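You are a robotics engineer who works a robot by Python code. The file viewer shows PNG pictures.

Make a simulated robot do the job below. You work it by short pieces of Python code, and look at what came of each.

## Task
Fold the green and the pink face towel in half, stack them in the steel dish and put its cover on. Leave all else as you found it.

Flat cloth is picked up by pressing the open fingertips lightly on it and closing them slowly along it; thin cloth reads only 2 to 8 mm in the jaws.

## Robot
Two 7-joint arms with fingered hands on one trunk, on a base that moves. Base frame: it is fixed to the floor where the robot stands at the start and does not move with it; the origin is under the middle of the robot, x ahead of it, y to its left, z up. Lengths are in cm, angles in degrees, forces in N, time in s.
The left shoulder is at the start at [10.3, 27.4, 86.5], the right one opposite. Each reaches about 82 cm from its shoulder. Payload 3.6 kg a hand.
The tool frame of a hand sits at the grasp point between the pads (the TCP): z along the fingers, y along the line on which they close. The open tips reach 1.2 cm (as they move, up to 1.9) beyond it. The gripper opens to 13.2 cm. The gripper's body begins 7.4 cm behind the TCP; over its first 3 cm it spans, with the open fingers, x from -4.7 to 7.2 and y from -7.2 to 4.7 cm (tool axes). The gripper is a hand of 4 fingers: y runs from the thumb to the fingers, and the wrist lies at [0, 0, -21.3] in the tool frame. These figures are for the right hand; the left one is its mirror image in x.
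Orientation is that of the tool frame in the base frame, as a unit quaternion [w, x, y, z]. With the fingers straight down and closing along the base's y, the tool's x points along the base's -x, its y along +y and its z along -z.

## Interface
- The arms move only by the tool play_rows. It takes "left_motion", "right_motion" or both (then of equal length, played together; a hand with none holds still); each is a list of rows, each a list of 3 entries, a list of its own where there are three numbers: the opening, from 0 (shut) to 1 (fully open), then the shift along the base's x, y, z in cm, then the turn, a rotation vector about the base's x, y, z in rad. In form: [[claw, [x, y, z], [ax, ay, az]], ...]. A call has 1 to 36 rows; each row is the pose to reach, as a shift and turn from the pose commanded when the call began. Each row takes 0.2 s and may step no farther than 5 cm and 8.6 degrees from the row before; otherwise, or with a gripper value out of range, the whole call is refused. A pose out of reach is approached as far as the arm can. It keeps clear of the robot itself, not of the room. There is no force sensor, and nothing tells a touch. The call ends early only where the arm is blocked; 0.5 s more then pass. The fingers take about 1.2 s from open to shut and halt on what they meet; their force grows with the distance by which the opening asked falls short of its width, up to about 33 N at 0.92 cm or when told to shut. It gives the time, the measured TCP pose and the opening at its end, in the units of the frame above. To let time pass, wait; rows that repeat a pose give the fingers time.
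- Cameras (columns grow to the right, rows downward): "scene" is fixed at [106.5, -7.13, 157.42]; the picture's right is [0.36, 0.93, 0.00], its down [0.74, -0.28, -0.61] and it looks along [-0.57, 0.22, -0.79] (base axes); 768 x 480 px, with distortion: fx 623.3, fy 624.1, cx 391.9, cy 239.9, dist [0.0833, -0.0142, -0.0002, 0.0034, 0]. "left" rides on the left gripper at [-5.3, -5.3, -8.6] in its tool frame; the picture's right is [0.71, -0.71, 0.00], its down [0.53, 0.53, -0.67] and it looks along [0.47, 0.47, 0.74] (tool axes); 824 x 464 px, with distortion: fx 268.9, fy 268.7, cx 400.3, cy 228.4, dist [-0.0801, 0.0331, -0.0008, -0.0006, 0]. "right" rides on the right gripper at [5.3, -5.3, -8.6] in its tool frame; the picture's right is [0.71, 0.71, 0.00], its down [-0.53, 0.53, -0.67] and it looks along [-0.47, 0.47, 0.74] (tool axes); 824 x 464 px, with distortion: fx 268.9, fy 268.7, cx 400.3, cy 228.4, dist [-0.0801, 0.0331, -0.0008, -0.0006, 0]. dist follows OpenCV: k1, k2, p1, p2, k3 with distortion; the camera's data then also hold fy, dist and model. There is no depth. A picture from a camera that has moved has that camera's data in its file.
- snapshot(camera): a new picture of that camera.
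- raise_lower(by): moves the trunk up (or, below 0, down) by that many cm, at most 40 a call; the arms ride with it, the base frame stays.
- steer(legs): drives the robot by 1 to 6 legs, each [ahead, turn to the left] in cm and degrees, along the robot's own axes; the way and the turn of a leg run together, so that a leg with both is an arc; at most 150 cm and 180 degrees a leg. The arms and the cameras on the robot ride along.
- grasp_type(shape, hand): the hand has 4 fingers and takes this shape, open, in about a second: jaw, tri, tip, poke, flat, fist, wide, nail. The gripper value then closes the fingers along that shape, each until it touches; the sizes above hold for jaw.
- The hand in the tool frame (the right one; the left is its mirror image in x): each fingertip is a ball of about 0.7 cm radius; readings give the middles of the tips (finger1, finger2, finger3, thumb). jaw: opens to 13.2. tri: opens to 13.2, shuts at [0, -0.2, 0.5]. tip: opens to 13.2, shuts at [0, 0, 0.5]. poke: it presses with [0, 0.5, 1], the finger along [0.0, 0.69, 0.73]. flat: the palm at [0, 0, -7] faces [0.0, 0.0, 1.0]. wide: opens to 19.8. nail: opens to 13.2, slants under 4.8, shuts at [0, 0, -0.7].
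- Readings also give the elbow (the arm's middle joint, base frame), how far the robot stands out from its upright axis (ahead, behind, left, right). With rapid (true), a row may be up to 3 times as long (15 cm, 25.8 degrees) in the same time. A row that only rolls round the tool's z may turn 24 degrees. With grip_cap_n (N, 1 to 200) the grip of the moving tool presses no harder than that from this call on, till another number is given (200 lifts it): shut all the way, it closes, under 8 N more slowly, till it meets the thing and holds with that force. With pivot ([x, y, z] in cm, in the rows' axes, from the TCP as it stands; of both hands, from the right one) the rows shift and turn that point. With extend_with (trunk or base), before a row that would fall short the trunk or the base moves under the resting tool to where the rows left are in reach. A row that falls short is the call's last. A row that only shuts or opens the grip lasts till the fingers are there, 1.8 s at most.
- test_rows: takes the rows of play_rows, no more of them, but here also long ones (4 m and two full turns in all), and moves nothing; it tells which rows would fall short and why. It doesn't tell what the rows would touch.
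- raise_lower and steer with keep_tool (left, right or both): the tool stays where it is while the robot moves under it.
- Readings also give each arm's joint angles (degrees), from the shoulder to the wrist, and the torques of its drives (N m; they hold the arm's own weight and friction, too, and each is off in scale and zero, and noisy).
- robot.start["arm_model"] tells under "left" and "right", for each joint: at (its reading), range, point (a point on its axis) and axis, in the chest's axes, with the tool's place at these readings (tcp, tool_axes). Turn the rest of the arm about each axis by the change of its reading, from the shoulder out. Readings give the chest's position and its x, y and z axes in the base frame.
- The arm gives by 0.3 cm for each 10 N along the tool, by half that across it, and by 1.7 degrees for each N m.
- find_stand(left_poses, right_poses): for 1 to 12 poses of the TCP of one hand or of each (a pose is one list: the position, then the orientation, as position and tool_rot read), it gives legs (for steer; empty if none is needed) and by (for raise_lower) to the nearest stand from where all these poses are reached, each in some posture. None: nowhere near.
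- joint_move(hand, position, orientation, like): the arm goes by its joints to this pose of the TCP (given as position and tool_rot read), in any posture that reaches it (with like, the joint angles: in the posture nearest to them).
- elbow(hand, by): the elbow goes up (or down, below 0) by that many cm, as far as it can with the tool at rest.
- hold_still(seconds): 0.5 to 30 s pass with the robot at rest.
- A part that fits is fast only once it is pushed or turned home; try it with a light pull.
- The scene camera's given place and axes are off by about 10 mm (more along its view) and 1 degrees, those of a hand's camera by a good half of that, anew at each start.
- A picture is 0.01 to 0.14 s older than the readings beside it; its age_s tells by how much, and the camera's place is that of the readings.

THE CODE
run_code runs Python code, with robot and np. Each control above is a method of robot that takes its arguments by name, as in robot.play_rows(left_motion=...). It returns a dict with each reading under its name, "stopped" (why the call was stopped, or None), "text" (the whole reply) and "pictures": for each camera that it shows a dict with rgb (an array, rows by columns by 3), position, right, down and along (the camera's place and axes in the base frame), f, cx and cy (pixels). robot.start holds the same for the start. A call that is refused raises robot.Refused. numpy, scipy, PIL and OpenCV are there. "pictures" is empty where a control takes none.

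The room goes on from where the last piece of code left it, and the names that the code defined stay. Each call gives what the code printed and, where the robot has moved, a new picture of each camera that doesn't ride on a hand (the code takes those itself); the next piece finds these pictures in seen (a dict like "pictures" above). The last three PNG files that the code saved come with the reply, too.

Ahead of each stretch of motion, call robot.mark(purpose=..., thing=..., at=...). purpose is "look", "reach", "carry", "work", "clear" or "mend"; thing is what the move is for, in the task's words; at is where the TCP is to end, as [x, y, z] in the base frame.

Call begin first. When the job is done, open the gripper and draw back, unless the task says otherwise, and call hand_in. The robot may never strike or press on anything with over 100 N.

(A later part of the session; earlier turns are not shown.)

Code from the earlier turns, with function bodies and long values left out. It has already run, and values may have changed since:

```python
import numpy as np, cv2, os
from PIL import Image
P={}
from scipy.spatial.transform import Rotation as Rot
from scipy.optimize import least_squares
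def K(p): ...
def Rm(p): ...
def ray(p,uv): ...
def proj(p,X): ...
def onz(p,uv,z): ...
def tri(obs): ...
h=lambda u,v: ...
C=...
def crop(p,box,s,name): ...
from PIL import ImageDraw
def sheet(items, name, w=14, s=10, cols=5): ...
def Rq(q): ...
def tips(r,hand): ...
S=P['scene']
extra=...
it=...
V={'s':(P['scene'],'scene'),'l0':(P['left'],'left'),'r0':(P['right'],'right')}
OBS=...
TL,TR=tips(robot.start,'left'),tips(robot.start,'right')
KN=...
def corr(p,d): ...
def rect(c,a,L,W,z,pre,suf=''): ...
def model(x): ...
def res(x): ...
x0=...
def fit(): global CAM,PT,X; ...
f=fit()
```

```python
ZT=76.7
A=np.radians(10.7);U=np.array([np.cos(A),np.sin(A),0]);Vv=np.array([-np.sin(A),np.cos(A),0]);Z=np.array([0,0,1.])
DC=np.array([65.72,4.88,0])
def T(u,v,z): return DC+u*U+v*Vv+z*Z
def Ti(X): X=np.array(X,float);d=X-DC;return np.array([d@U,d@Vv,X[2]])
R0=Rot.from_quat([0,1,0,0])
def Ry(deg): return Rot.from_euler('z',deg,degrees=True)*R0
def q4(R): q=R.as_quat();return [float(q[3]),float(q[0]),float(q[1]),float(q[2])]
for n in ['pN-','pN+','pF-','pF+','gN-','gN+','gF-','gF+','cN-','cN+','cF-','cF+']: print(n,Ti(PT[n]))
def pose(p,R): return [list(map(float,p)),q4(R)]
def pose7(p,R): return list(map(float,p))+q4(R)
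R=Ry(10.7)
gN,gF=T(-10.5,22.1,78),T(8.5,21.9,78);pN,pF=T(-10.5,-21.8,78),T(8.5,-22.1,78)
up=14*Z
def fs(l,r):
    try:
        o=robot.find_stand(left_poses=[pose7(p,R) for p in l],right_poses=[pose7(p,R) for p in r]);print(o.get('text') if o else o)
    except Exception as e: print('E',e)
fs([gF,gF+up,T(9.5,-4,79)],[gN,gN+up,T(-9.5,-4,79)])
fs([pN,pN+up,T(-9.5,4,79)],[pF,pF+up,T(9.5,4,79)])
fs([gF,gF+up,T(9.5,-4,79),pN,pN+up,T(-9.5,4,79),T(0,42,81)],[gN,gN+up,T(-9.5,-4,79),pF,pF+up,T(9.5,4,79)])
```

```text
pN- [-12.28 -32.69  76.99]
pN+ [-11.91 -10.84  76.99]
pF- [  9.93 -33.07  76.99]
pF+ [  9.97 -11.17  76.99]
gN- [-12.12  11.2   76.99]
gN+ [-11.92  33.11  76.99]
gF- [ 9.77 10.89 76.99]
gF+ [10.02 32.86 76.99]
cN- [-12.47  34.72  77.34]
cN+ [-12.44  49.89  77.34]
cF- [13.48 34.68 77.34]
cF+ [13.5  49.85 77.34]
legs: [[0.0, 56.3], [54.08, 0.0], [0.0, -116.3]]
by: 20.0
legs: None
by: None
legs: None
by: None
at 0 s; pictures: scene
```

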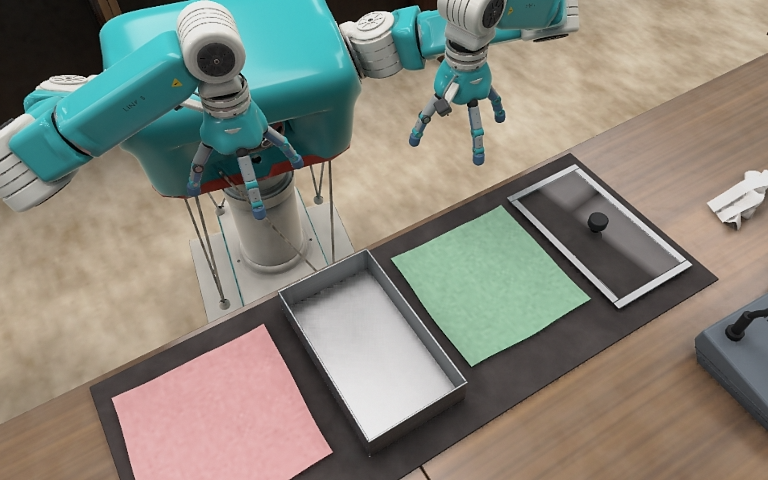

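```python
AM=robot.start['arm_model']
def fk(hand,q):
    m=AM[hand];R=np.eye(3);t=np.zeros(3);js=[]
    for i in range(7):
        p=np.array(m['point'][i]);a=np.array(m['axis'][i]);a=a/np.linalg.norm(a)
        js.append(R@p+t)
        Ri=Rot.from_rotvec(a*np.radians(q[i]-m['at'][i])).as_matrix()
        t=R@(p-Ri@p)+t;R=R@Ri
    return R@np.array(m['tcp'])+t,R@np.array(m['tool_axes']).T,np.array(js)
for hand in AM:
    p,R_,js=fk(hand,AM[hand]['at']);print(hand,np.linalg.norm(js[3]-js[1]),np.linalg.norm(js[5]-js[3]),np.linalg.norm(p-js[5]))
def one(l=None,r=None):
    try:
        o=robot.find_stand(**({'left_poses':l} if l else {}),**({'right_poses':r} if r else {}));return o.get('text').replace('\n',' ')
    except Exception as e: return 'E'+str(e)
for nm,p in [('gF',gF),('gN',gN),('dF',T(9.5,0,79)),('dN',T(-9.5,0,79)),('pN',pN),('pF',pF)]:
    print(nm,'L',one(l=[pose7(p,R)]),'| R',one(r=[pose7(p,R)]))
cur=robot.start
def row(hand,p,R,cl=1,st=None):
    st=st or cur
    return [cl,list(map(float,np.array(p)-st[hand+'_position'])),list(map(float,(R*Rq(st[hand+'_tool_rot']).inv()).as_rotvec()))]
print(robot.test_rows(left_motion=[row('left',gF,R)])['text'])
print(robot.test_rows(right_motion=[row('right',pF,R)])['text'])
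print(robot.test_rows(right_motion=[row('right',gN-17*U,R)])['text'])
```

```text
left 31.3318719517363 28.949656301932155 21.292839171890627
right 31.33704836132465 28.951633805365802 21.28888912085363
gF L legs: [[15.0, 0.0]] by: 0.0 | R legs: [[0.0, 53.1], [37.5, 0.0], [0.0, -53.1]] by: 0.0
gN L legs: [] by: 0.0 | R legs: [[0.0, 45.0], [21.21, 0.0], [0.0, -45.0]] by: 0.0
dF L legs: [[0.0, -18.4], [23.72, 0.0], [0.0, 18.4]] by: 0.0 | R legs: [[0.0, 33.7], [27.04, 0.0], [0.0, -33.7]] by: 0.0
dN L legs: [[7.5, 0.0]] by: 0.0 | R legs: [[0.0, 45.0], [10.61, 0.0], [0.0, -45.0]] by: 0.0
pN L legs: [[0.0, -45.0], [21.21, 0.0], [0.0, 45.0]] by: 10.0 | R legs: [[7.5, 0.0]] by: 0.0
pF L legs: [[0.0, -45.0], [21.21, 0.0], [0.0, 15.0]] by: 0.0 | R legs: [[0.0, 18.4], [23.72, 0.0], [0.0, -18.4]] by: 0.0
left hand would fall short: row 1 (row 1: the arm is stretched; short by 0.9 cm and 0.0 degrees; no clear posture reaches the last pose from here; it does with the base 10.0 cm ahead and 0.0 to the left; it does with the tool turned by [3.0, -15.0, 0.0] degrees about the base axes; with extend_with the robot looks for a place from which the rows are in reach)
left fingertips at the last pose, as now bent (base frame): [[77.1, 29.3, 77.6], [68.5, 35.1, 77.6], [62.7, 26.6, 77.6], [71.2, 20.8, 77.6]]
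right hand would fall short: row 1 (row 1: the arm is stretched; short by 14.0 cm and 4.0 degrees; no clear posture reaches the last pose from here; it does with the base 20.0 cm ahead and 0.0 to the left; with extend_with the robot looks for a place from which the rows are in reach)
right fingertips at the last pose, as now bent (base frame): [[70.9, -16.6, 77.6], [76.6, -8.2, 77.6], [85.1, -13.9, 77.6], [79.3, -22.5, 77.6]]
right hand would fall short: row 1 (row 1: the arm would meet the robot's body; short by 6.6 cm and 3.0 degrees; no clear posture reaches the last pose from here; it does with the tool turned by [29.0, 6.0, 0.0] degrees about the base axes; with extend_with the robot looks for a place from which the rows are in reach)
right fingertips at the last pose, as now bent (base frame): [[27.3, 20.1, 77.6], [33.0, 28.5, 77.6], [41.5, 22.8, 77.6], [35.8, 14.3, 77.6]]
at 0 s; pictures: scene
```

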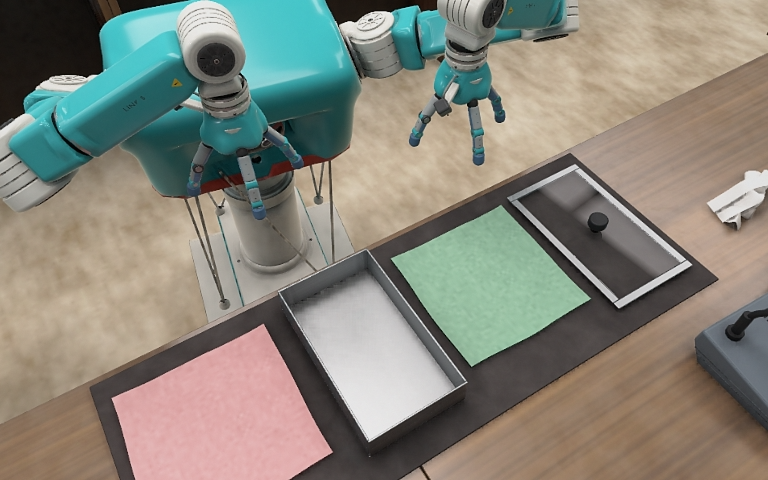

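```python
Sc=corr(P['scene'],CAM['scene']);Lc=corr(P['left'],CAM['left']);Rc=corr(P['right'],CAM['right'])
# chest's red lower front edge: a line along y
def xz_line(p,uv):
    o,d=ray(p,uv);return o[[0,2]],d[[0,2]]
def meet(a,b):
    t=np.linalg.solve(np.c_[a[1],-b[1]],b[0]-a[0]);return a[0]+a[1]*t[0]
for s_ in[(360,394),(640,325)]:
    for l_ in[(1250,275),(1425,163),(1640,40)]:
        print(meet(xz_line(Sc,h(*s_)),xz_line(Lc,h(*l_))),end=' ')
    print(meet(xz_line(Sc,h(*s_)),xz_line(Rc,h(1405,50))))
print('leg',Ti(onz(Rc,h(765,118),0)),Ti(onz(Rc,h(785,130),0)),'edge',Ti(onz(Sc,h(0,848),76.5)),Ti(onz(Sc,h(735,499),76.5)),Ti(onz(Sc,h(1535,112),76.5)))
def emu(ub,vb,hd=10.7):
    # maps a world pose to where it would lie if the robot stood at (ub,vb), heading hd
    B=T(ub,vb,0);Q=Rot.from_euler('z',-hd,degrees=True)
    return lambda p,R:(Q.apply(np.array(p)-B)+[.3,.14,0],Q*R)
def pair(u,v,z,phi,half=8.5,yl=-90,yr=90,off=0):
    # phi: turn of the pair, 0 = side by side
    d=Rot.from_euler('z',phi,degrees=True).apply(Vv);c=T(u,v,z)
    return (c+half*d,Ry(10.7+yl+phi+off)),(c-half*d,Ry(10.7+yr+phi+off))
def testpath(path,e,cl=.3):
    L=[row('left',*e(*a),cl) for a,b in path];Rr=[row('right',*e(*b),cl) for a,b in path]
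    t=robot.test_rows(left_motion=L,right_motion=Rr)['text']
    return '\n'.join(l for l in t.split('\n') if 'fingertips' not in l)
path=[pair(-1,22,86,0,10),pair(-1,22,78,0,10),pair(-1,22,88.5,0,10),pair(-1,16,88.5,-45,10),pair(0,8,88,-85,10),pair(0,-3.5,79,-85,10)]
for ub in(-48,-45):
    print(ub,testpath(path,emu(ub,0)))
```

```text
[18.25 68.79] [20.77 71.29] [18.55 69.09] [12.92 63.52]
[10.2  60.15] [13.75 63.68] [10.63 60.58] [11.96 61.9 ]
leg [-14.83  -4.11   0.  ] [-15.23  -0.4    0.  ] edge [-16.65 -45.61  76.5 ] [-15.94   9.19  76.5 ] [-15.67 103.41  76.5 ]
-48 right hand would fall short: row 1, 2, 3 (row 1: the arm would meet the robot's body; short by 0.6 cm and 3.0 degrees; another posture of the arm reaches the last pose; with extend_with the robot looks for a place from which the rows are in reach)
-45 every row is in reach
at 0 s; pictures: scene
```

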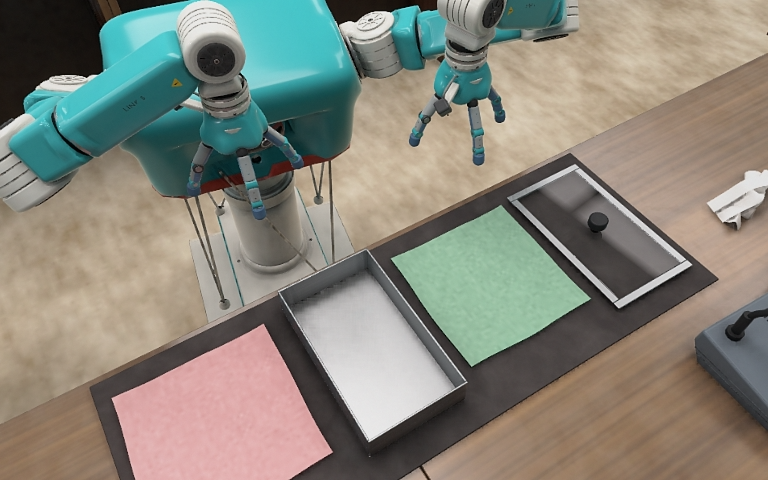

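```python
robot.mark(purpose='reach',thing='green face towel',at=list(map(float,T(-1,30.5,78))))
r=robot.grasp_type(shape='tip',hand='left')
r=robot.grasp_type(shape='tip',hand='right');cur=r
print(r['text'])
for c in['left','right']:
    p=robot.snapshot(camera=c)['pictures'][c];Image.fromarray(p['rgb']).save(c+'.png')
for half,off in[(10,0),(9,0),(8.5,0),(8.5,12),(8.5,-12),(9.5,12),(9.5,-12)]:
    path=[pair(-1,22,86,0,half,off=off),pair(-1,22,78,0,half,off=off),pair(-1,22,88.5,0,half,off=off),pair(-1,16,88.5,-45,half,off=off),pair(0,8,88,-90,half,off=off),pair(0,-3.5,79,-90,half,off=off)]
    print(half,off,testpath(path,emu(-45,0)))
```

```text
time: 1.8
left_position: [40.5, 29.42, 90.03]
left_tool_rot: [0.0, 0.0, 1.0, -0.001]
left_finger_gap: 13.18
left_shape: tip
left_fingertips: [[-9.73, 0.03, -1.04], [-0.05, 7.3, 0.43], [9.72, -0.03, -0.96], [-0.05, -7.33, 0.53]]
left_joint angles: [114.5, 82.5, -53.0, 110.2, 122.7, -115.3, 154.6]
left_joint torques: [9.11, 1.27, 4.45, -1.84, -0.01, 0.05, 0.06]
left_elbow: [27.25, 51.48, 97.78]
right_position: [41.8, -4.24, 93.06]
right_tool_rot: [-0.001, 0.001, 1.0, 0.0]
right_finger_gap: 13.23
right_shape: tip
right_fingertips: [[9.44, 0.06, -0.85], [-0.04, 7.17, 0.57], [-9.41, 0.03, -0.78], [-0.05, -7.32, 0.5]]
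right_joint angles: [127.8, 37.5, -54.5, 86.5, 115.7, -115.2, -2.0]
right_joint torques: [11.85, 3.71, 4.52, -1.38, 0.07, 0.01, -0.05]
right_elbow: [37.87, -29.82, 101.31]
trunk travel left (down, up): [-12.5, 55.1]
robot x, y, heading: [0.3, 0.14, -0.0]
stands out: [52.1, 25.0, 58.1, 36.5]
chest position: [6.04, -0.07, 84.81]
chest axes: [[0.9594, 0.0, -0.282], [0.0, 1.0, 0.0], [0.282, 0.0, 0.9594]]
10 0 every row is in reach
9 0 every row is in reach
8.5 0 right hand would fall short: row 1, 2, 3 (row 1: the arm would meet the robot's body; short by 0.5 cm and 2.0 degrees; another posture of the arm reaches the last pose; with extend_with the robot looks for a place from which the rows are in reach)
8.5 12 right hand would fall short: row 1, 2 (row 1: the arm would meet the robot's body; short by 0.5 cm and 3.0 degrees; another posture of the arm reaches the last pose; with extend_with the robot looks for a place from which the rows are in reach)
8.5 -12 left hand would fall short: row 5, 6 (row 5: joint 3, 5, 7 at its end (1 is at the shoulder); short by 5.3 cm and 115.0 degrees; the last pose is in reach with the trunk moved by -5.0 cm; with extend_with the robot looks for a place from which the rows are in reach)
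right hand would fall short: row 1, 2 (row 1: the arm would meet the robot's body; short by 0.8 cm and 3.0 degrees; another posture of the arm reaches the last pose; with extend_with the robot looks for a place from which the rows are in reach)
9.5 12 every row is in reach
9.5 -12 left hand would fall short: row 5, 6 (row 5: joint 3, 5, 7 at its end (1 is at the shoulder); short by 5.6 cm and 114.0 degrees; another posture of the arm reaches the last pose; with extend_with the robot looks for a place from which the rows are in reach)
at 2 s; pictures: scene, left.png, right.png
```

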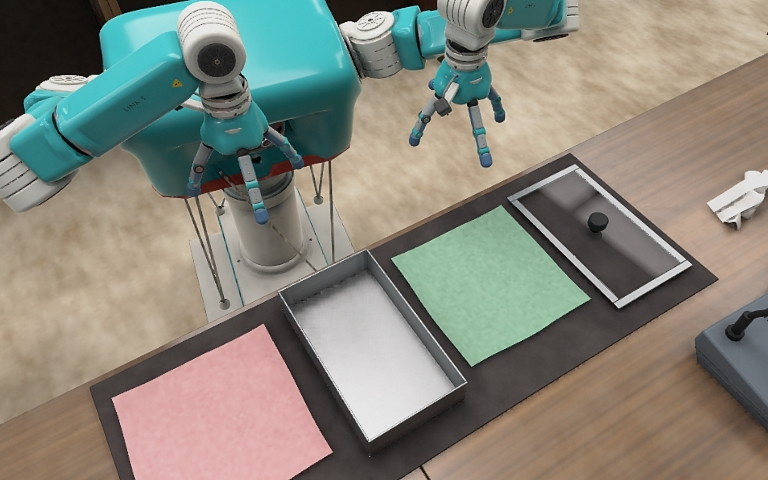

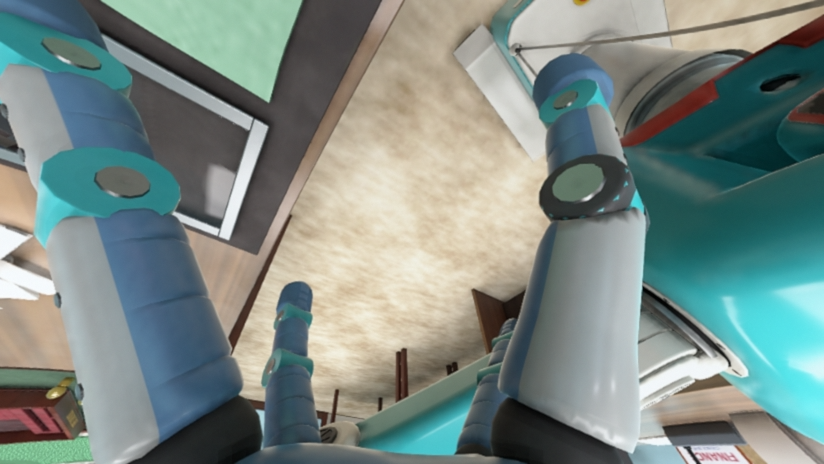

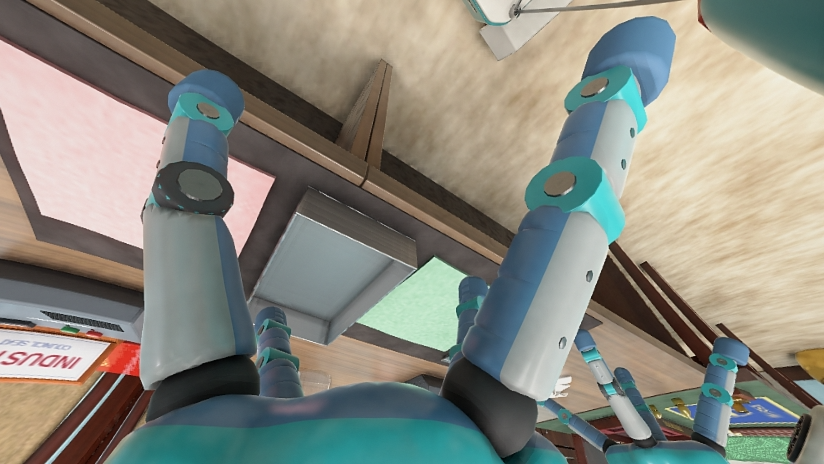

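```python
S1=seen['scene'];Sc=corr(S1,CAM['scene'])
crop(S1,(170,90,330,240),7,'a.png');crop(S1,(395,40,535,180),7,'b.png');crop(S1,(575,200,620,245),20,'c.png')
```

```text
at 2 s; pictures: a.png, b.png, c.png
```

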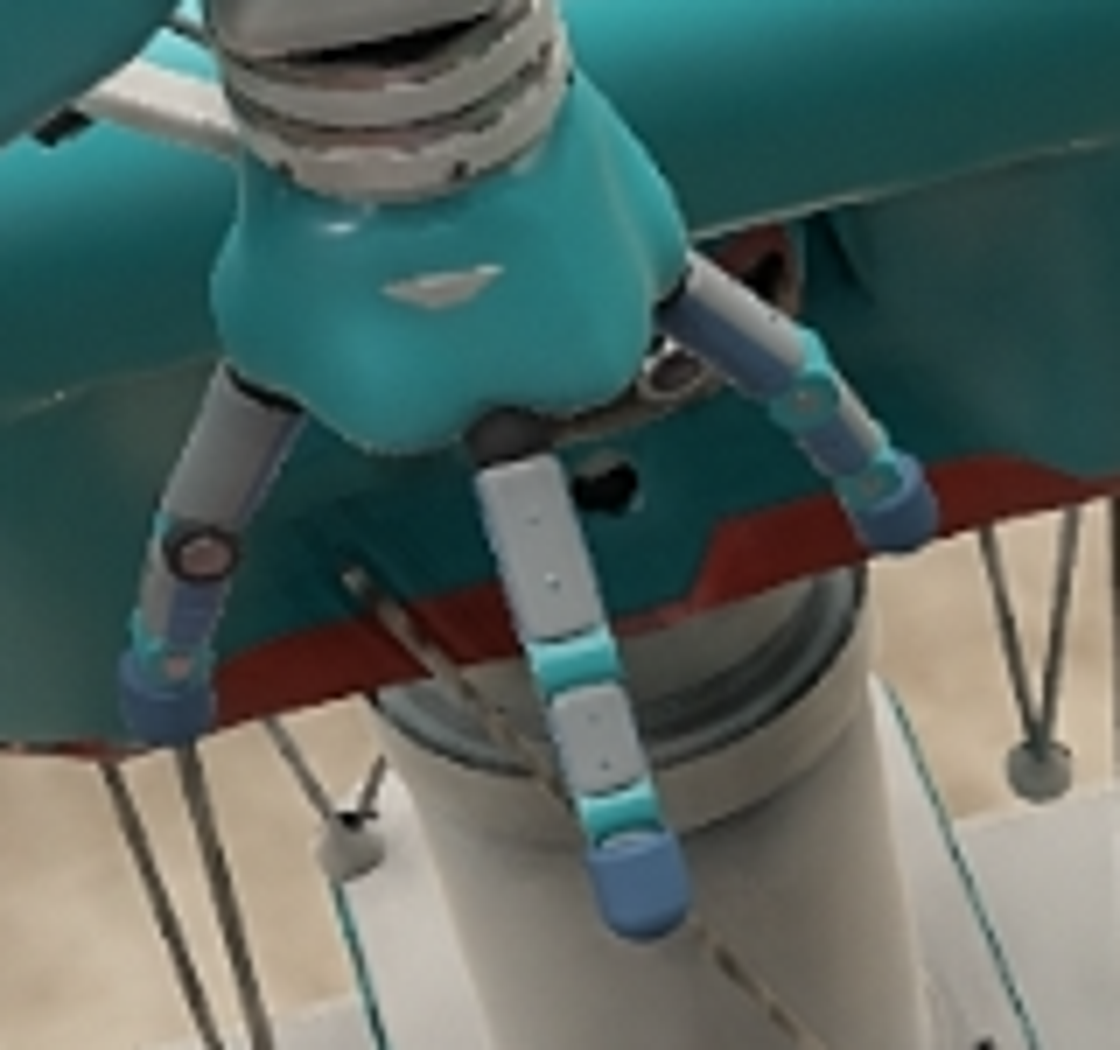

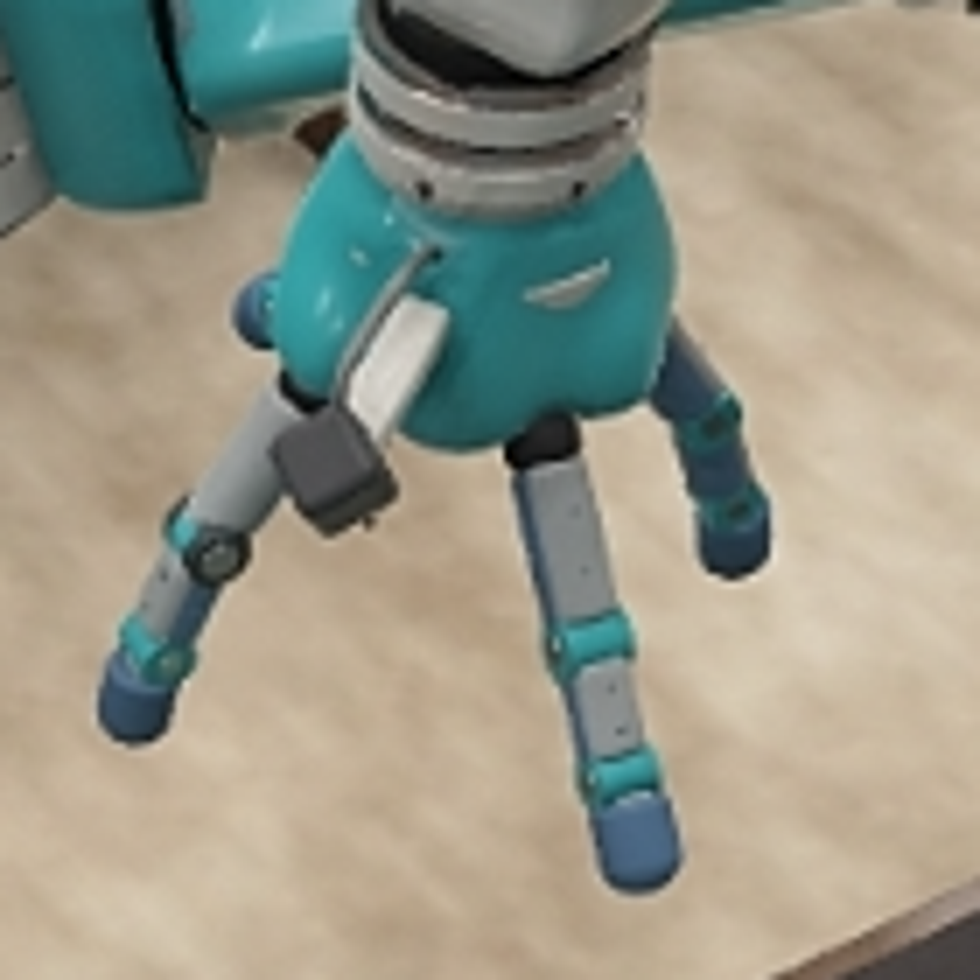

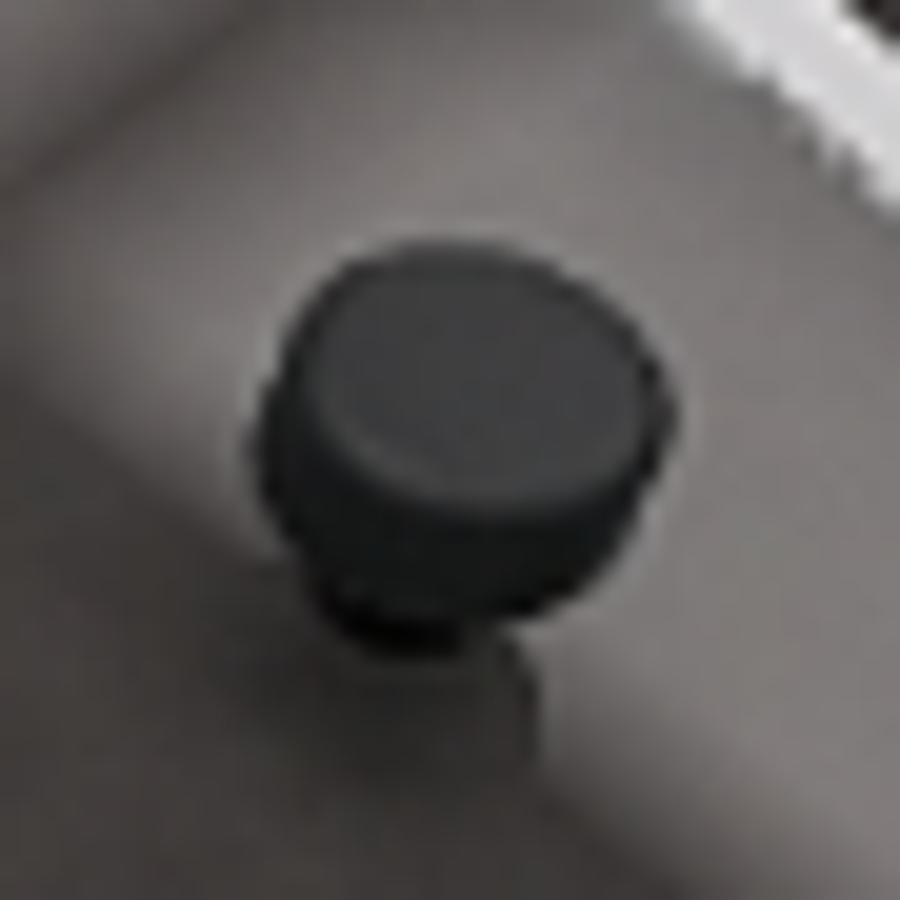

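```python
def cuv(box,s,x,y): return (box[0]+(x+.5)/s-.5,box[1]+(y+.5)/s-.5)
def onplane(p,uv,X0,n):
    o,d=ray(p,uv);return o+d*((np.array(X0)-o)@n)/(d@n)
b=(170,90);t=np.array(cur['right_position'])
for nm,xy in[('f2 base',(672,280)),('f2 pip',(806,402)),('f2 dip',(868,488)),('th base',(268,370)),('th pip',(203,552)),('th dip',(176,665))]:
    print(nm,onplane(Sc,cuv(b,7,*xy),t+[0 if 'base' in nm else .85,0,0],np.array([1,0,0]))-t)
for nm,xy in[('base',(505,435)),('pip',(572,668)),('dip',(618,818)),('tip',(643,900))]:
    print(nm,onplane(Sc,cuv(b,7,*xy),t,np.array([0,1,0]))-t)
cc=np.r_[X[25:27],0]
o,d=ray(Sc,cuv((575,200),20,478,380));s=((cc-o)[:2]@d[:2])/(d[:2]@d[:2]);print('knob top',o+s*d,Ti(o+s*d),'dia',21/623*s*(d@Sc['along']))
def pairP(u,v,z,phi,half=9.5,off=-9): return pair(u,v,z,phi,half,yl=-270,yr=-90,off=off)
def pairG(u,v,z,phi,half=9.5,off=9): return pair(u,v,z,phi,half,off=off)
G=[pairG(-1,22,84,0),pairG(-1,22,78,0),pairG(-1,22,89,0),pairG(-1,16,89,-45),pairG(0,9,88.5,-90),pairG(0,-3.5,79,-90),pairG(0,-3.5,86,-90)]
mid=((T(2,-8,86),Ry(10.7-225)),(T(-6,-28,86),Ry(10.7-45)))
Pk=[mid,pairP(-1,-22,84,0),pairP(-1,-22,78,0),pairP(-1,-22,89,0),pairP(-1,-16,89,45),pairP(0,-9,88.5,90),pairP(0,3.5,79.5,90),pairP(0,3.5,86,90)]
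```

```text
f2 base [0.   3.93 7.02]
f2 pip [0.85 5.89 3.97]
f2 dip [0.85 6.8  1.32]
th base [ 0.   -3.68  7.22]
th pip [ 0.85 -5.82  4.04]
th dip [ 0.85 -6.99  1.39]
base [3.46 0.   7.42]
pip [5.46 0.   3.23]
dip [7.81 0.   1.45]
tip [9.06 0.   0.45]
knob top [58.36 46.51 79.95] [ 0.5  42.27 79.95] dia 3.376388521487745
at 2 s; pictures: none, as the robot has not moved
```

```python
def drive(st,legs):
    x,y,th=st;th=np.radians(th)
    for a,t in legs:
        t=np.radians(t)
        if abs(t)<1e-6: x+=a*np.cos(th);y+=a*np.sin(th)
        else: x+=a/t*(np.sin(th+t)-np.sin(th));y+=a/t*(-np.cos(th+t)+np.cos(th))
        th+=t
    return np.array([x,y,np.degrees(th)])
goal=np.r_[T(-44.7,0.3,0)[:2],10.7]
s=least_squares(lambda p:drive(cur['robot x, y, heading'],[(p[0],p[1]),(p[0],p[2])])-goal,[11,-20,30]).x
legs=[[float(s[0]),float(s[1])],[float(s[0]),float(s[2])]];print(goal,legs)
# dry run from the emulated stand, in short rows
def dense(path,n=4):
    from scipy.spatial.transform import Slerp
    out=[path[0]]
    for a,b in zip(path[:-1],path[1:]):
        for t in np.linspace(0,1,n+1)[1:]:
            out.append(tuple((a[i][0]*(1-t)+b[i][0]*t,Slerp([0,1],Rot.concatenate([a[i][1],b[i][1]]))(t)) for i in(0,1)))
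    return out
e=emu(-44.7,.3)
def rows_unwrapped(hand,seq,cl,st=None):
    return [row(hand,p,R,cl,st) for p,R in seq]
print(testpath(G,e))
print(testpath([mid]+Pk[1:],e))
```

```text
[21.74 -3.12 10.7 ] [[10.968814429058568, -22.64339785411685], [10.968814429058568, 33.34339785411688]]
every row is in reach
left hand would fall short: row 1, 2, 3, 4, 5, 6, 7, 8 (row 1: joint 1, 7 at its end (1 is at the shoulder); short by 29.3 cm and 103.0 degrees; another posture of the arm reaches the last pose; with extend_with the robot looks for a place from which the rows are in reach)
at 2 s; pictures: scene
```

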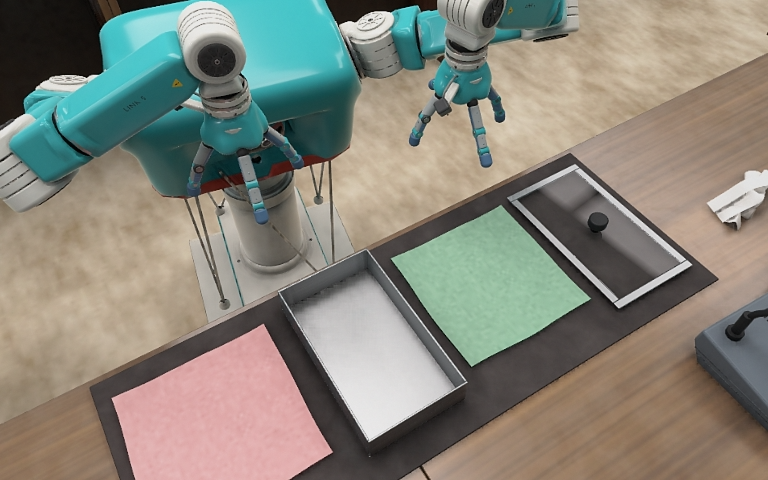

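```python
robot.mark(purpose='reach',thing='green face towel',at=list(map(float,T(-1,31.5,78))))
cur=robot.steer(legs=legs);print(cur['text'])
def snaps(tag,cams=('left','right'),save=True):
    out={}
    for c in cams:
        r=robot.snapshot(camera=c);p=r['pictures'][c];out[c]=p;P[c+tag]=p;p['st']={k:v for k,v in r.items() if k not in('pictures','text')}
        if save: Image.fromarray(p['rgb']).resize((p['rgb'].shape[1]*2,p['rgb'].shape[0]*2),Image.BICUBIC).save(c+'.png')
    return out
snaps('1');snaps('1',['scene'],False)
print(Ti(cur['left_position']),Ti(cur['right_position']),Ti(cur['robot x, y, heading']))
```

```text
time: 5.3
left_position: [56.62, 31.2, 89.99]
left_tool_rot: [-0.001, -0.086, 0.996, 0.0]
left_finger_gap: 13.18
left_shape: tip
left_fingertips: [[-9.73, 0.03, -1.04], [-0.05, 7.3, 0.43], [9.72, -0.03, -0.96], [-0.05, -7.33, 0.53]]
left_joint angles: [114.4, 82.6, -52.9, 110.3, 122.6, -115.3, 154.5]
left_joint torques: [8.76, 1.11, 4.49, -2.17, -0.05, 0.06, 0.02]
left_elbow: [39.86, 50.59, 97.62]
right_position: [63.46, -1.96, 93.04]
right_tool_rot: [0.0, -0.087, 0.996, 0.0]
right_finger_gap: 13.2
right_shape: tip
right_fingertips: [[9.56, -0.02, -0.92], [-0.04, 7.17, 0.57], [-9.57, -0.04, -0.9], [-0.05, -7.32, 0.5]]
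right_joint angles: [127.8, 37.6, -54.3, 86.5, 115.8, -115.3, -2.0]
right_joint torques: [11.51, 2.98, 4.44, -1.5, 0.06, -0.02, -0.09]
right_elbow: [64.39, -27.7, 101.24]
trunk travel left (down, up): [-12.5, 55.1]
robot x, y, heading: [22.03, -4.75, 9.7]
stands out: [52.2, 25.9, 58.1, 36.6]
chest position: [27.69, -3.78, 84.83]
chest axes: [[0.9451, 0.1653, -0.2818], [-0.1722, 0.9851, 0.0002], [0.2776, 0.0483, 0.9595]]
[-4.06 27.55 89.99] [-3.49 -6.3  93.04] [-44.72  -1.35   9.7 ]
at 5 s; pictures: scene, left.png, right.png
```

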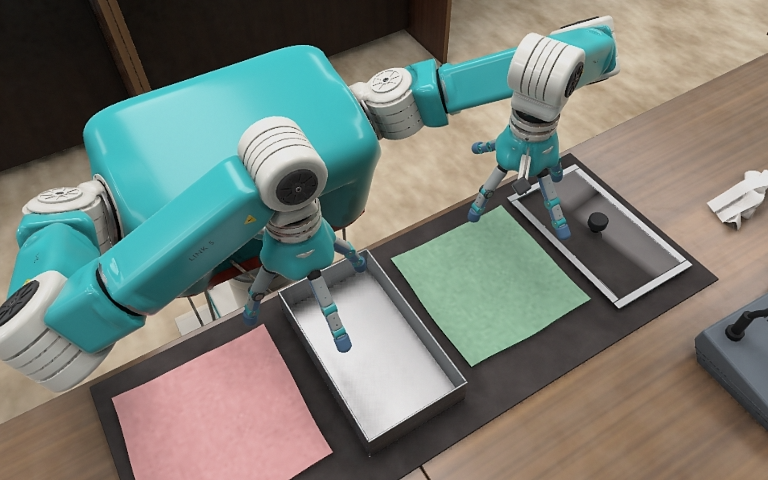

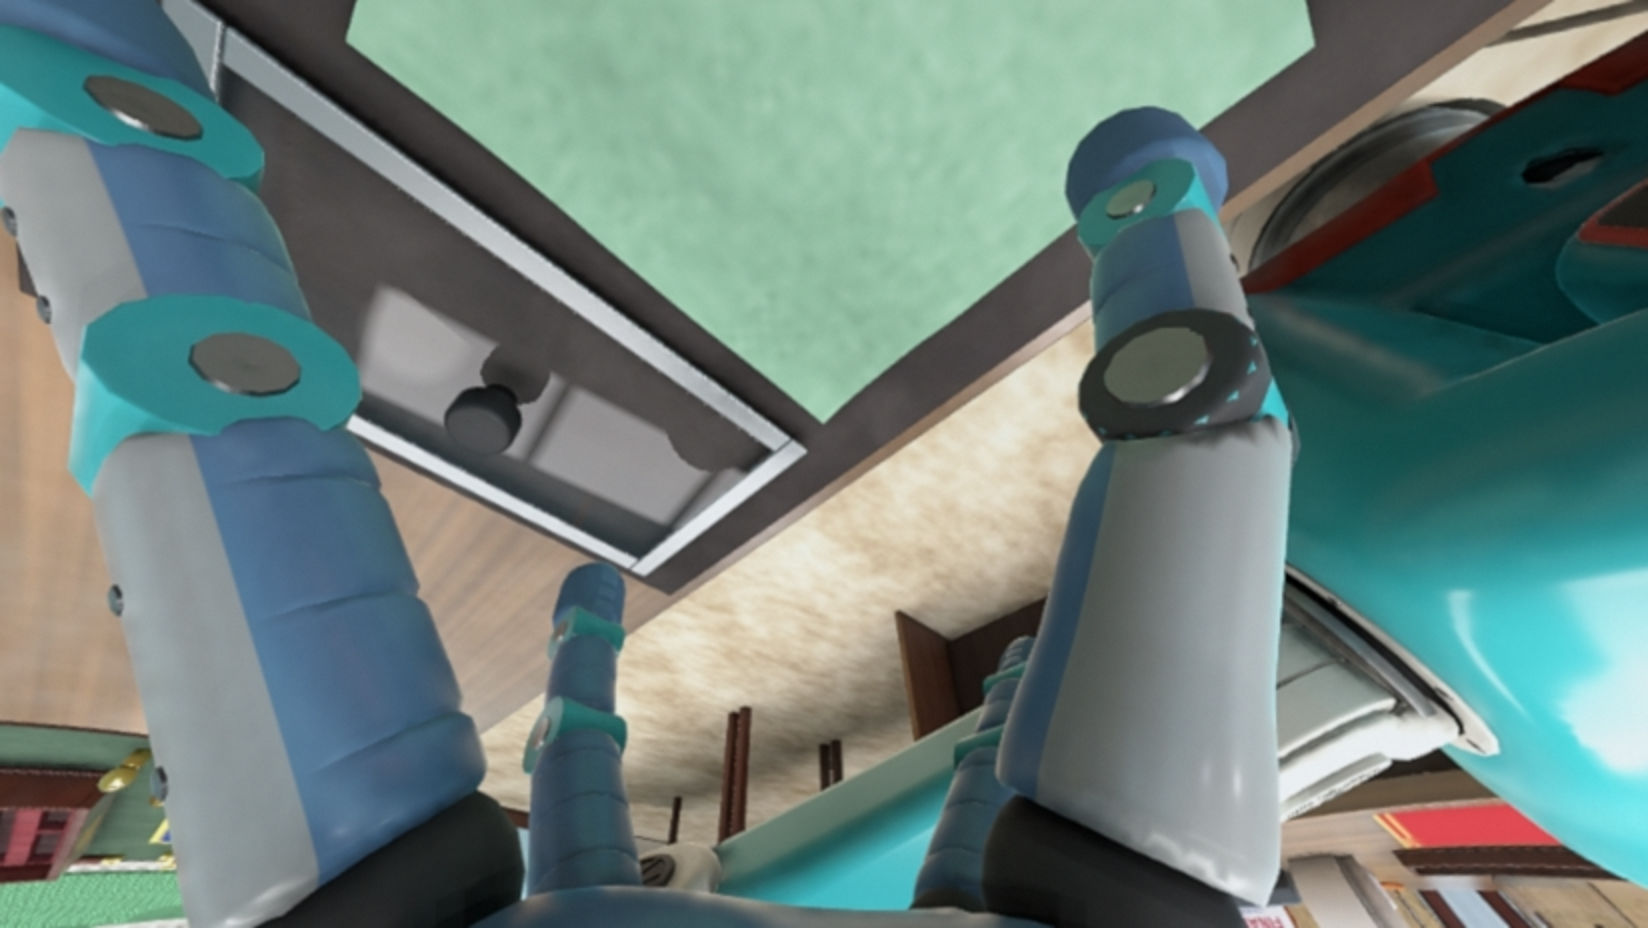

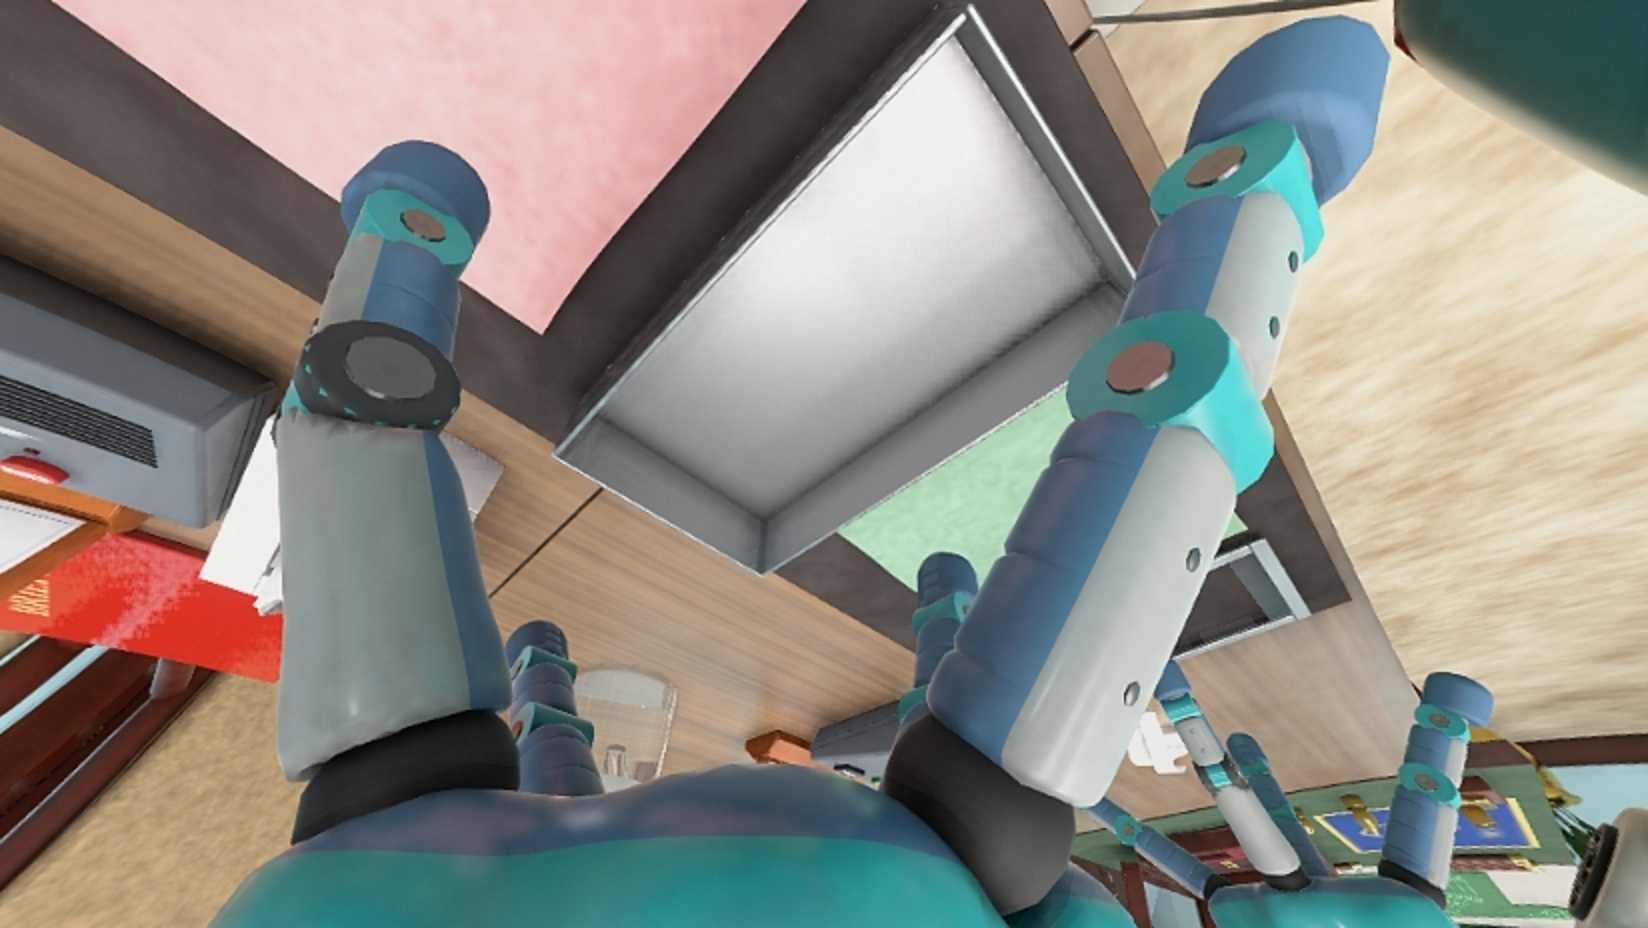

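```python
V['l1']=(P['left1'],'left');V['r1']=(P['right1'],'right')
new=[('l1','gF+',346,41),('l1','gN+',822,422),('l1','gN-',1316,46),('l1','cN-',807,451),('l1','cN+',637,575),('l1','mN+',669,596),
('r1','pF+',541,334),('r1','dN-',971,2),('r1','dF-',553,455),('r1','dF+',763,577),('r1','gF-',836,532),('r1','gN+',1249,528),('r1','cN-',1263,538),('r1','cN+',1312,615),('r1','mN+',1352,601)]
sheet([(v+n,V[v][0],h(a,b)) for v,n,a,b in new],'a.png',cols=5,w=12)
for v,n,a,b in new: print(v,n,proj(corr(V[v][0],CAM[V[v][1]]),PT[n])[0]-h(a,b))
Sc=corr(P['scene1'],CAM['scene'])
sheet([(f'{hd}{i}',Sc,proj(Sc,t)[0]) for hd in['left','right'] for i,t in enumerate(tips(cur,hd))],'b.png',cols=4)
```

```text
l1 gF+ [3.48 3.48]
l1 gN+ [3.72 3.47]
l1 gN- [11.07 -1.19]
l1 cN- [3.69 2.86]
l1 cN+ [5.66 2.77]
l1 mN+ [2.93 2.54]
r1 pF+ [0.19 0.31]
r1 dN- [-0.05  0.54]
r1 dF- [-1.32  1.61]
r1 dF+ [-0.56  0.92]
r1 gF- [-2.23 -1.87]
r1 gN+ [0.64 0.29]
r1 cN- [2.11 0.3 ]
r1 cN+ [0.84 0.17]
r1 mN+ [1.28 0.69]
at 5 s; pictures: a.png, b.png
```

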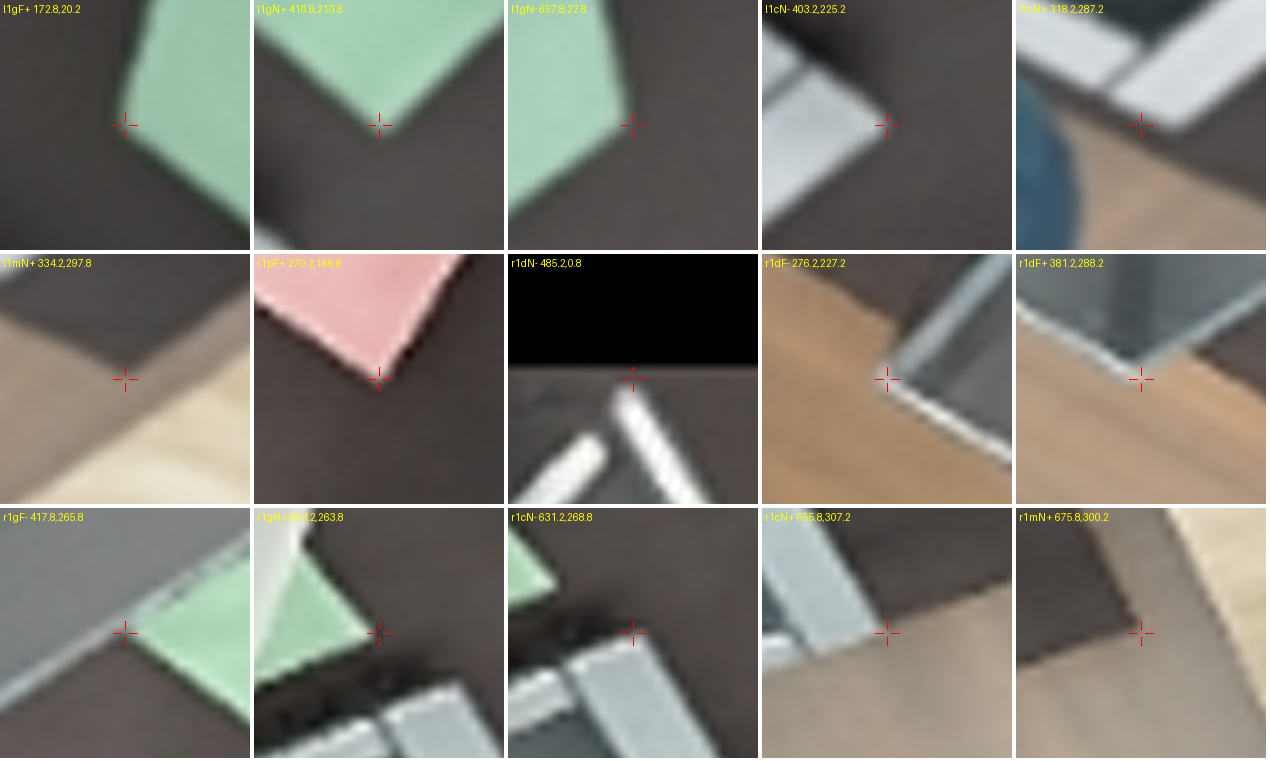

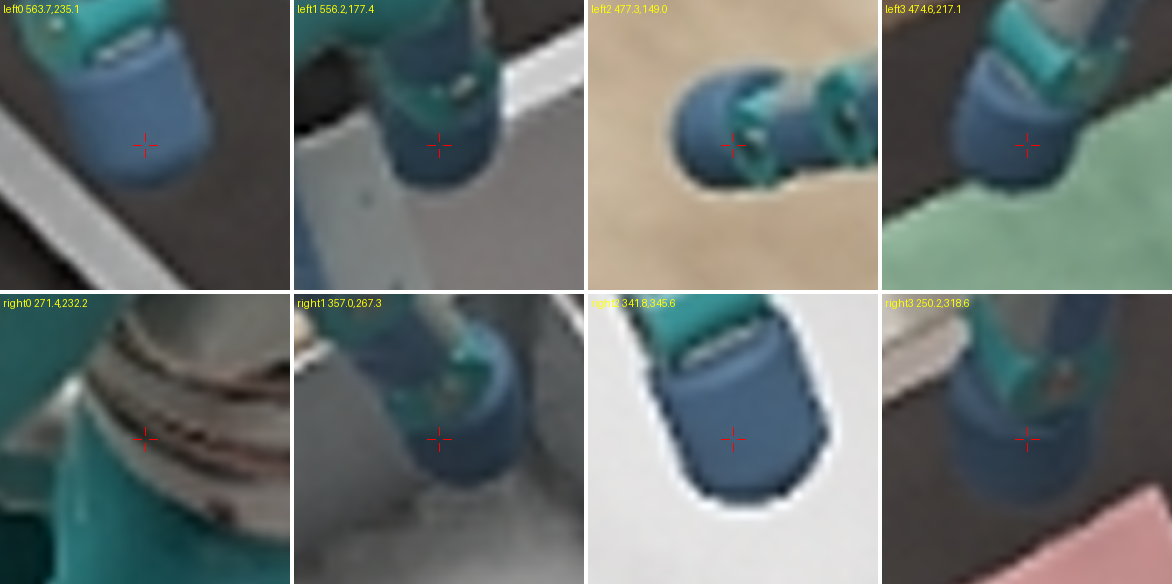

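```python
OBS+=[('l1','gF+',171.9,20.2,1),('l1','gN+',411.0,212.0,1),('l1','gN-',658.3,22.7,1.3),('l1','cN-',403.9,225.2,.8),('l1','cN+',321.8,287.9,.8),('l1','mN+',334.2,297.9,.8),
('r1','pF+',270.2,167.4,1),('r1','dN-',484.4,1.0,1.2),('r1','dF-',275.0,227.0,.8),('r1','dF+',380.4,288.8,.8),('r1','gN+',624.0,263.8,.8),('r1','cN-',632.0,268.4,1),('r1','cN+',655.4,307.4,1),('r1','mN+',675.6,299.9,.8)]
def tipsv(r,hand):
    t=np.array(r[hand+'_fingertips']);n=t.copy();n[:,2]=0;n/=np.linalg.norm(n,axis=1)[:,None]
    return np.array(r[hand+'_position'])+Rq(r[hand+'_tool_rot']).apply(t+.2*n)
TL,TR=tipsv(robot.start,'left'),tipsv(robot.start,'right');TL1,TR1=tipsv(cur,'left'),tipsv(cur,'right')
KN=[('s',TL[0],477.8,160.1,1.2),('s',TL[1],499.4,117.4,1.2),('s',TL[3],413.7,141.3,1.2),('s',TR[1],297.4,163.3,1.2),('s',TR[2],259.0,214.0,1.2),('s',TR[3],193.8,190.6,1.2),
('s',TL1[0],563.5,233.8,1.2),('s',TL1[1],556.3,176.4,1.2),('s',TL1[2],475.2,147.6,1.2),('s',TL1[3],473.2,216.5,1.2),('s',TR1[1],359.0,266.6,1.2),('s',TR1[2],343.0,345.8,1.2),('s',TR1[3],249.4,319,1.2),
('l0',TL[1],296.5,293.6,3),('l0',TL[2],486.5,292.4,3),('r0',TR[2],296,286,3),('r0',TR[1],473,288,3),
('r0',TR[0],534,102,8),('r0',TR[3],212,102,8),('l0',TL[0],198,92,8),('l0',TL[3],570,90,8)]
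f=fit();print(f.fun)
for n in ['pN-','pN+','pF-','pF+','gN-','gN+','gF-','gF+','dN-','dN+','dF-','dF+']: print(n,Ti(PT[n]))
ident=lambda p,R:(p,R)
G=[pairG(-1,22,84,0),pairG(-1,22,78,0),pairG(-1,22,89,0),pairG(-1,16,89,-45),pairG(0,9,88.5,-90),pairG(0,-3.5,79,-90),pairG(0,-3.5,86,-90)]
print(testpath(G,ident))
```

```text
rms 0.5723641834196161 {'scene': array([-0.45,  0.94,  0.08,  0.37,  0.35,  0.28]), 'left': array([ 0.28, -0.37,  0.53, -0.35,  0.48,  0.29]), 'right': array([ 0.8 ,  0.02, -0.25, -0.03,  0.22, -0.51])}
zt 76.51486654013483 +- 0.10530921645173782
dish [65.77  4.83  0.18 25.79 14.89  4.82] 10.533204372779096 [0.08 0.07 0.   0.09 0.07 0.08]
cover [58.44 46.84  0.18 26.11 15.38  0.54] 10.573719514519818 [0.11 0.12 0.   0.1  0.1  0.11]
mat [65.03 13.36  0.18 32.97 86.8 ] 10.586355372752031
pN- [ 59.7  -29.71  76.81]
pN+ [56.08 -8.07 76.81]
pF- [ 81.74 -25.97  76.81]
pF+ [77.71 -4.35 76.81]
gN- [51.79 13.69 76.81]
gN+ [47.88 35.35 76.81]
gF- [73.43 17.4  76.81]
gF+ [69.74 39.14 76.81]
[ 0.24  0.89  0.52 -0.8   0.    0.    0.28  0.01  0.   -0.    0.32  0.52
  0.27 -0.55 -0.08  0.08 -0.45  0.3  -0.   -0.    0.26  1.08 -0.69  0.28
  0.34 -0.07  1.03 -0.76  0.38 -0.78 -1.05  0.02  0.18 -1.03 -0.28  0.01
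  0.35 -0.2   0.22 -0.12  0.28 -0.89  0.48 -0.14 -0.49 -0.07  0.04 -0.3
  0.32 -0.46 -0.48  0.43  0.29 -0.28 -0.55 -0.83 -2.14 -0.94  0.14  0.61
  0.07 -0.25 -0.1  -0.27 -0.54  1.43  0.3   0.23  0.84  0.15  0.11  0.08
  0.23  0.48 -0.   -0.06  0.94  0.54 -0.1  -0.39 -0.54  0.59 -0.6   1.42
 -0.15 -0.08 -0.24 -0.11 -0.02 -0.15  0.09 -0.55  0.27  1.16 -0.31 -0.04
  0.11 -0.21 -0.38 -0.1  -0.07  0.33  0.26 -0.58 -0.44 -0.02  0.2   1.2
 -0.15 -0.1   0.45  0.21 -0.27  0.4  -0.24 -0.64  0.35 -0.08  0.17 -0.44
 -0.01 -0.09  0.07 -0.29 -0.18  0.78  0.12  0.15  0.37  0.07  0.4  -0.52
  1.51 -0.74 -0.92 -0.93 -0.65  1.35  0.07  0.53  0.5   0.4   0.71 -0.93
  0.75 -0.71  0.95  0.57  2.    0.05 -0.36 -0.05  0.43 -1.02]
pN- [-12.34 -32.87  76.81]
pN+ [-11.88 -10.93  76.81]
pF- [ 10.02 -33.29  76.81]
pF+ [ 10.07 -11.29  76.81]
gN- [-12.06  11.25  76.81]
gN+ [-11.87  33.25  76.81]
gF- [ 9.9  10.87 76.81]
gF+ [10.32 32.92 76.81]
dN- [-12.88  -7.47  81.34]
dN+ [-12.83   7.42  81.34]
dF- [12.91 -7.55 81.34]
dF+ [12.96  7.35 81.34]
right hand would fall short: row 1, 2, 3 (row 1: the arm would meet the robot's body; short by 1.7 cm and 8.0 degrees; another posture of the arm reaches the last pose; with extend_with the robot looks for a place from which the rows are in reach)
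at 5 s; pictures: scene
```

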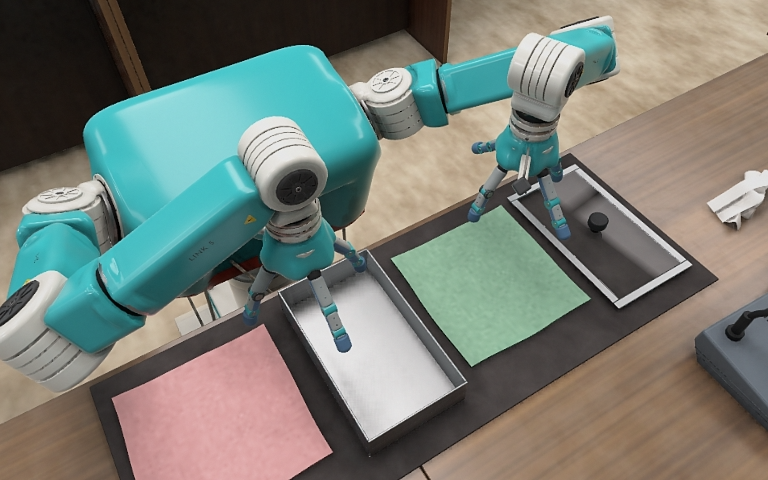

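```python
ZT=76.5
def lean(pr,axis,deg): return (pr[0],Rot.from_rotvec(np.array(axis)*np.radians(deg))*pr[1])
def pairG(u,v,z,phi,half=9.6,off=9,tr=0,tl=0):
    a,b=pair(u,v,z,phi,half,off=off)
    # lean about each hand's own closing line; + takes the wrist outward
    ax=Rot.from_euler('z',phi+off,degrees=True).apply(U)
    return lean(a,ax,-tl),lean(b,ax,tr)
def dtest(path,n=3):
    p=dense([((np.array(cur['left_position']),Rq(cur['left_tool_rot'])),(np.array(cur['right_position']),Rq(cur['right_tool_rot'])))]+path,n)[1:]
    return testpath(p,ident)
for tr in(0,3,5,7,10):
    G=[pairG(-1,22,84,0,tr=tr),pairG(-1,22,77.6,0,tr=tr),pairG(-1,22,89,0,tr=tr),pairG(-1,16,89,-45,tr=tr),pairG(0,9,88.5,-90),pairG(0,-3.5,79,-90),pairG(0,-3.5,86,-90)]
    print(tr,Ti(G[0][1][0]+G[0][1][1].apply([0,0,-21.3])),dtest(G,5))
```

```text
0 [ -1.   12.4 105.3] right hand would fall short: row 5, 6, 7, 8, 9, 10, 11, 12, 13, 14, 15, 16 (row 5: the arm would meet the robot's body; short by 1.4 cm and 7.0 degrees; another posture of the arm reaches the last pose; with extend_with the robot looks for a place from which the rows are in reach)
3 [ -0.83  11.3  105.27] right hand would fall short: row 5, 10, 15 (row 5: the arm would meet the robot's body; short by 0.6 cm and 3.0 degrees; another posture of the arm reaches the last pose; with extend_with the robot looks for a place from which the rows are in reach)
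5 [ -0.71  10.57 105.22] every row is in reach
7 [ -0.59   9.84 105.14] every row is in reach
10 [ -0.42   8.75 104.98] every row is in reach
at 5 s; pictures: scene
```

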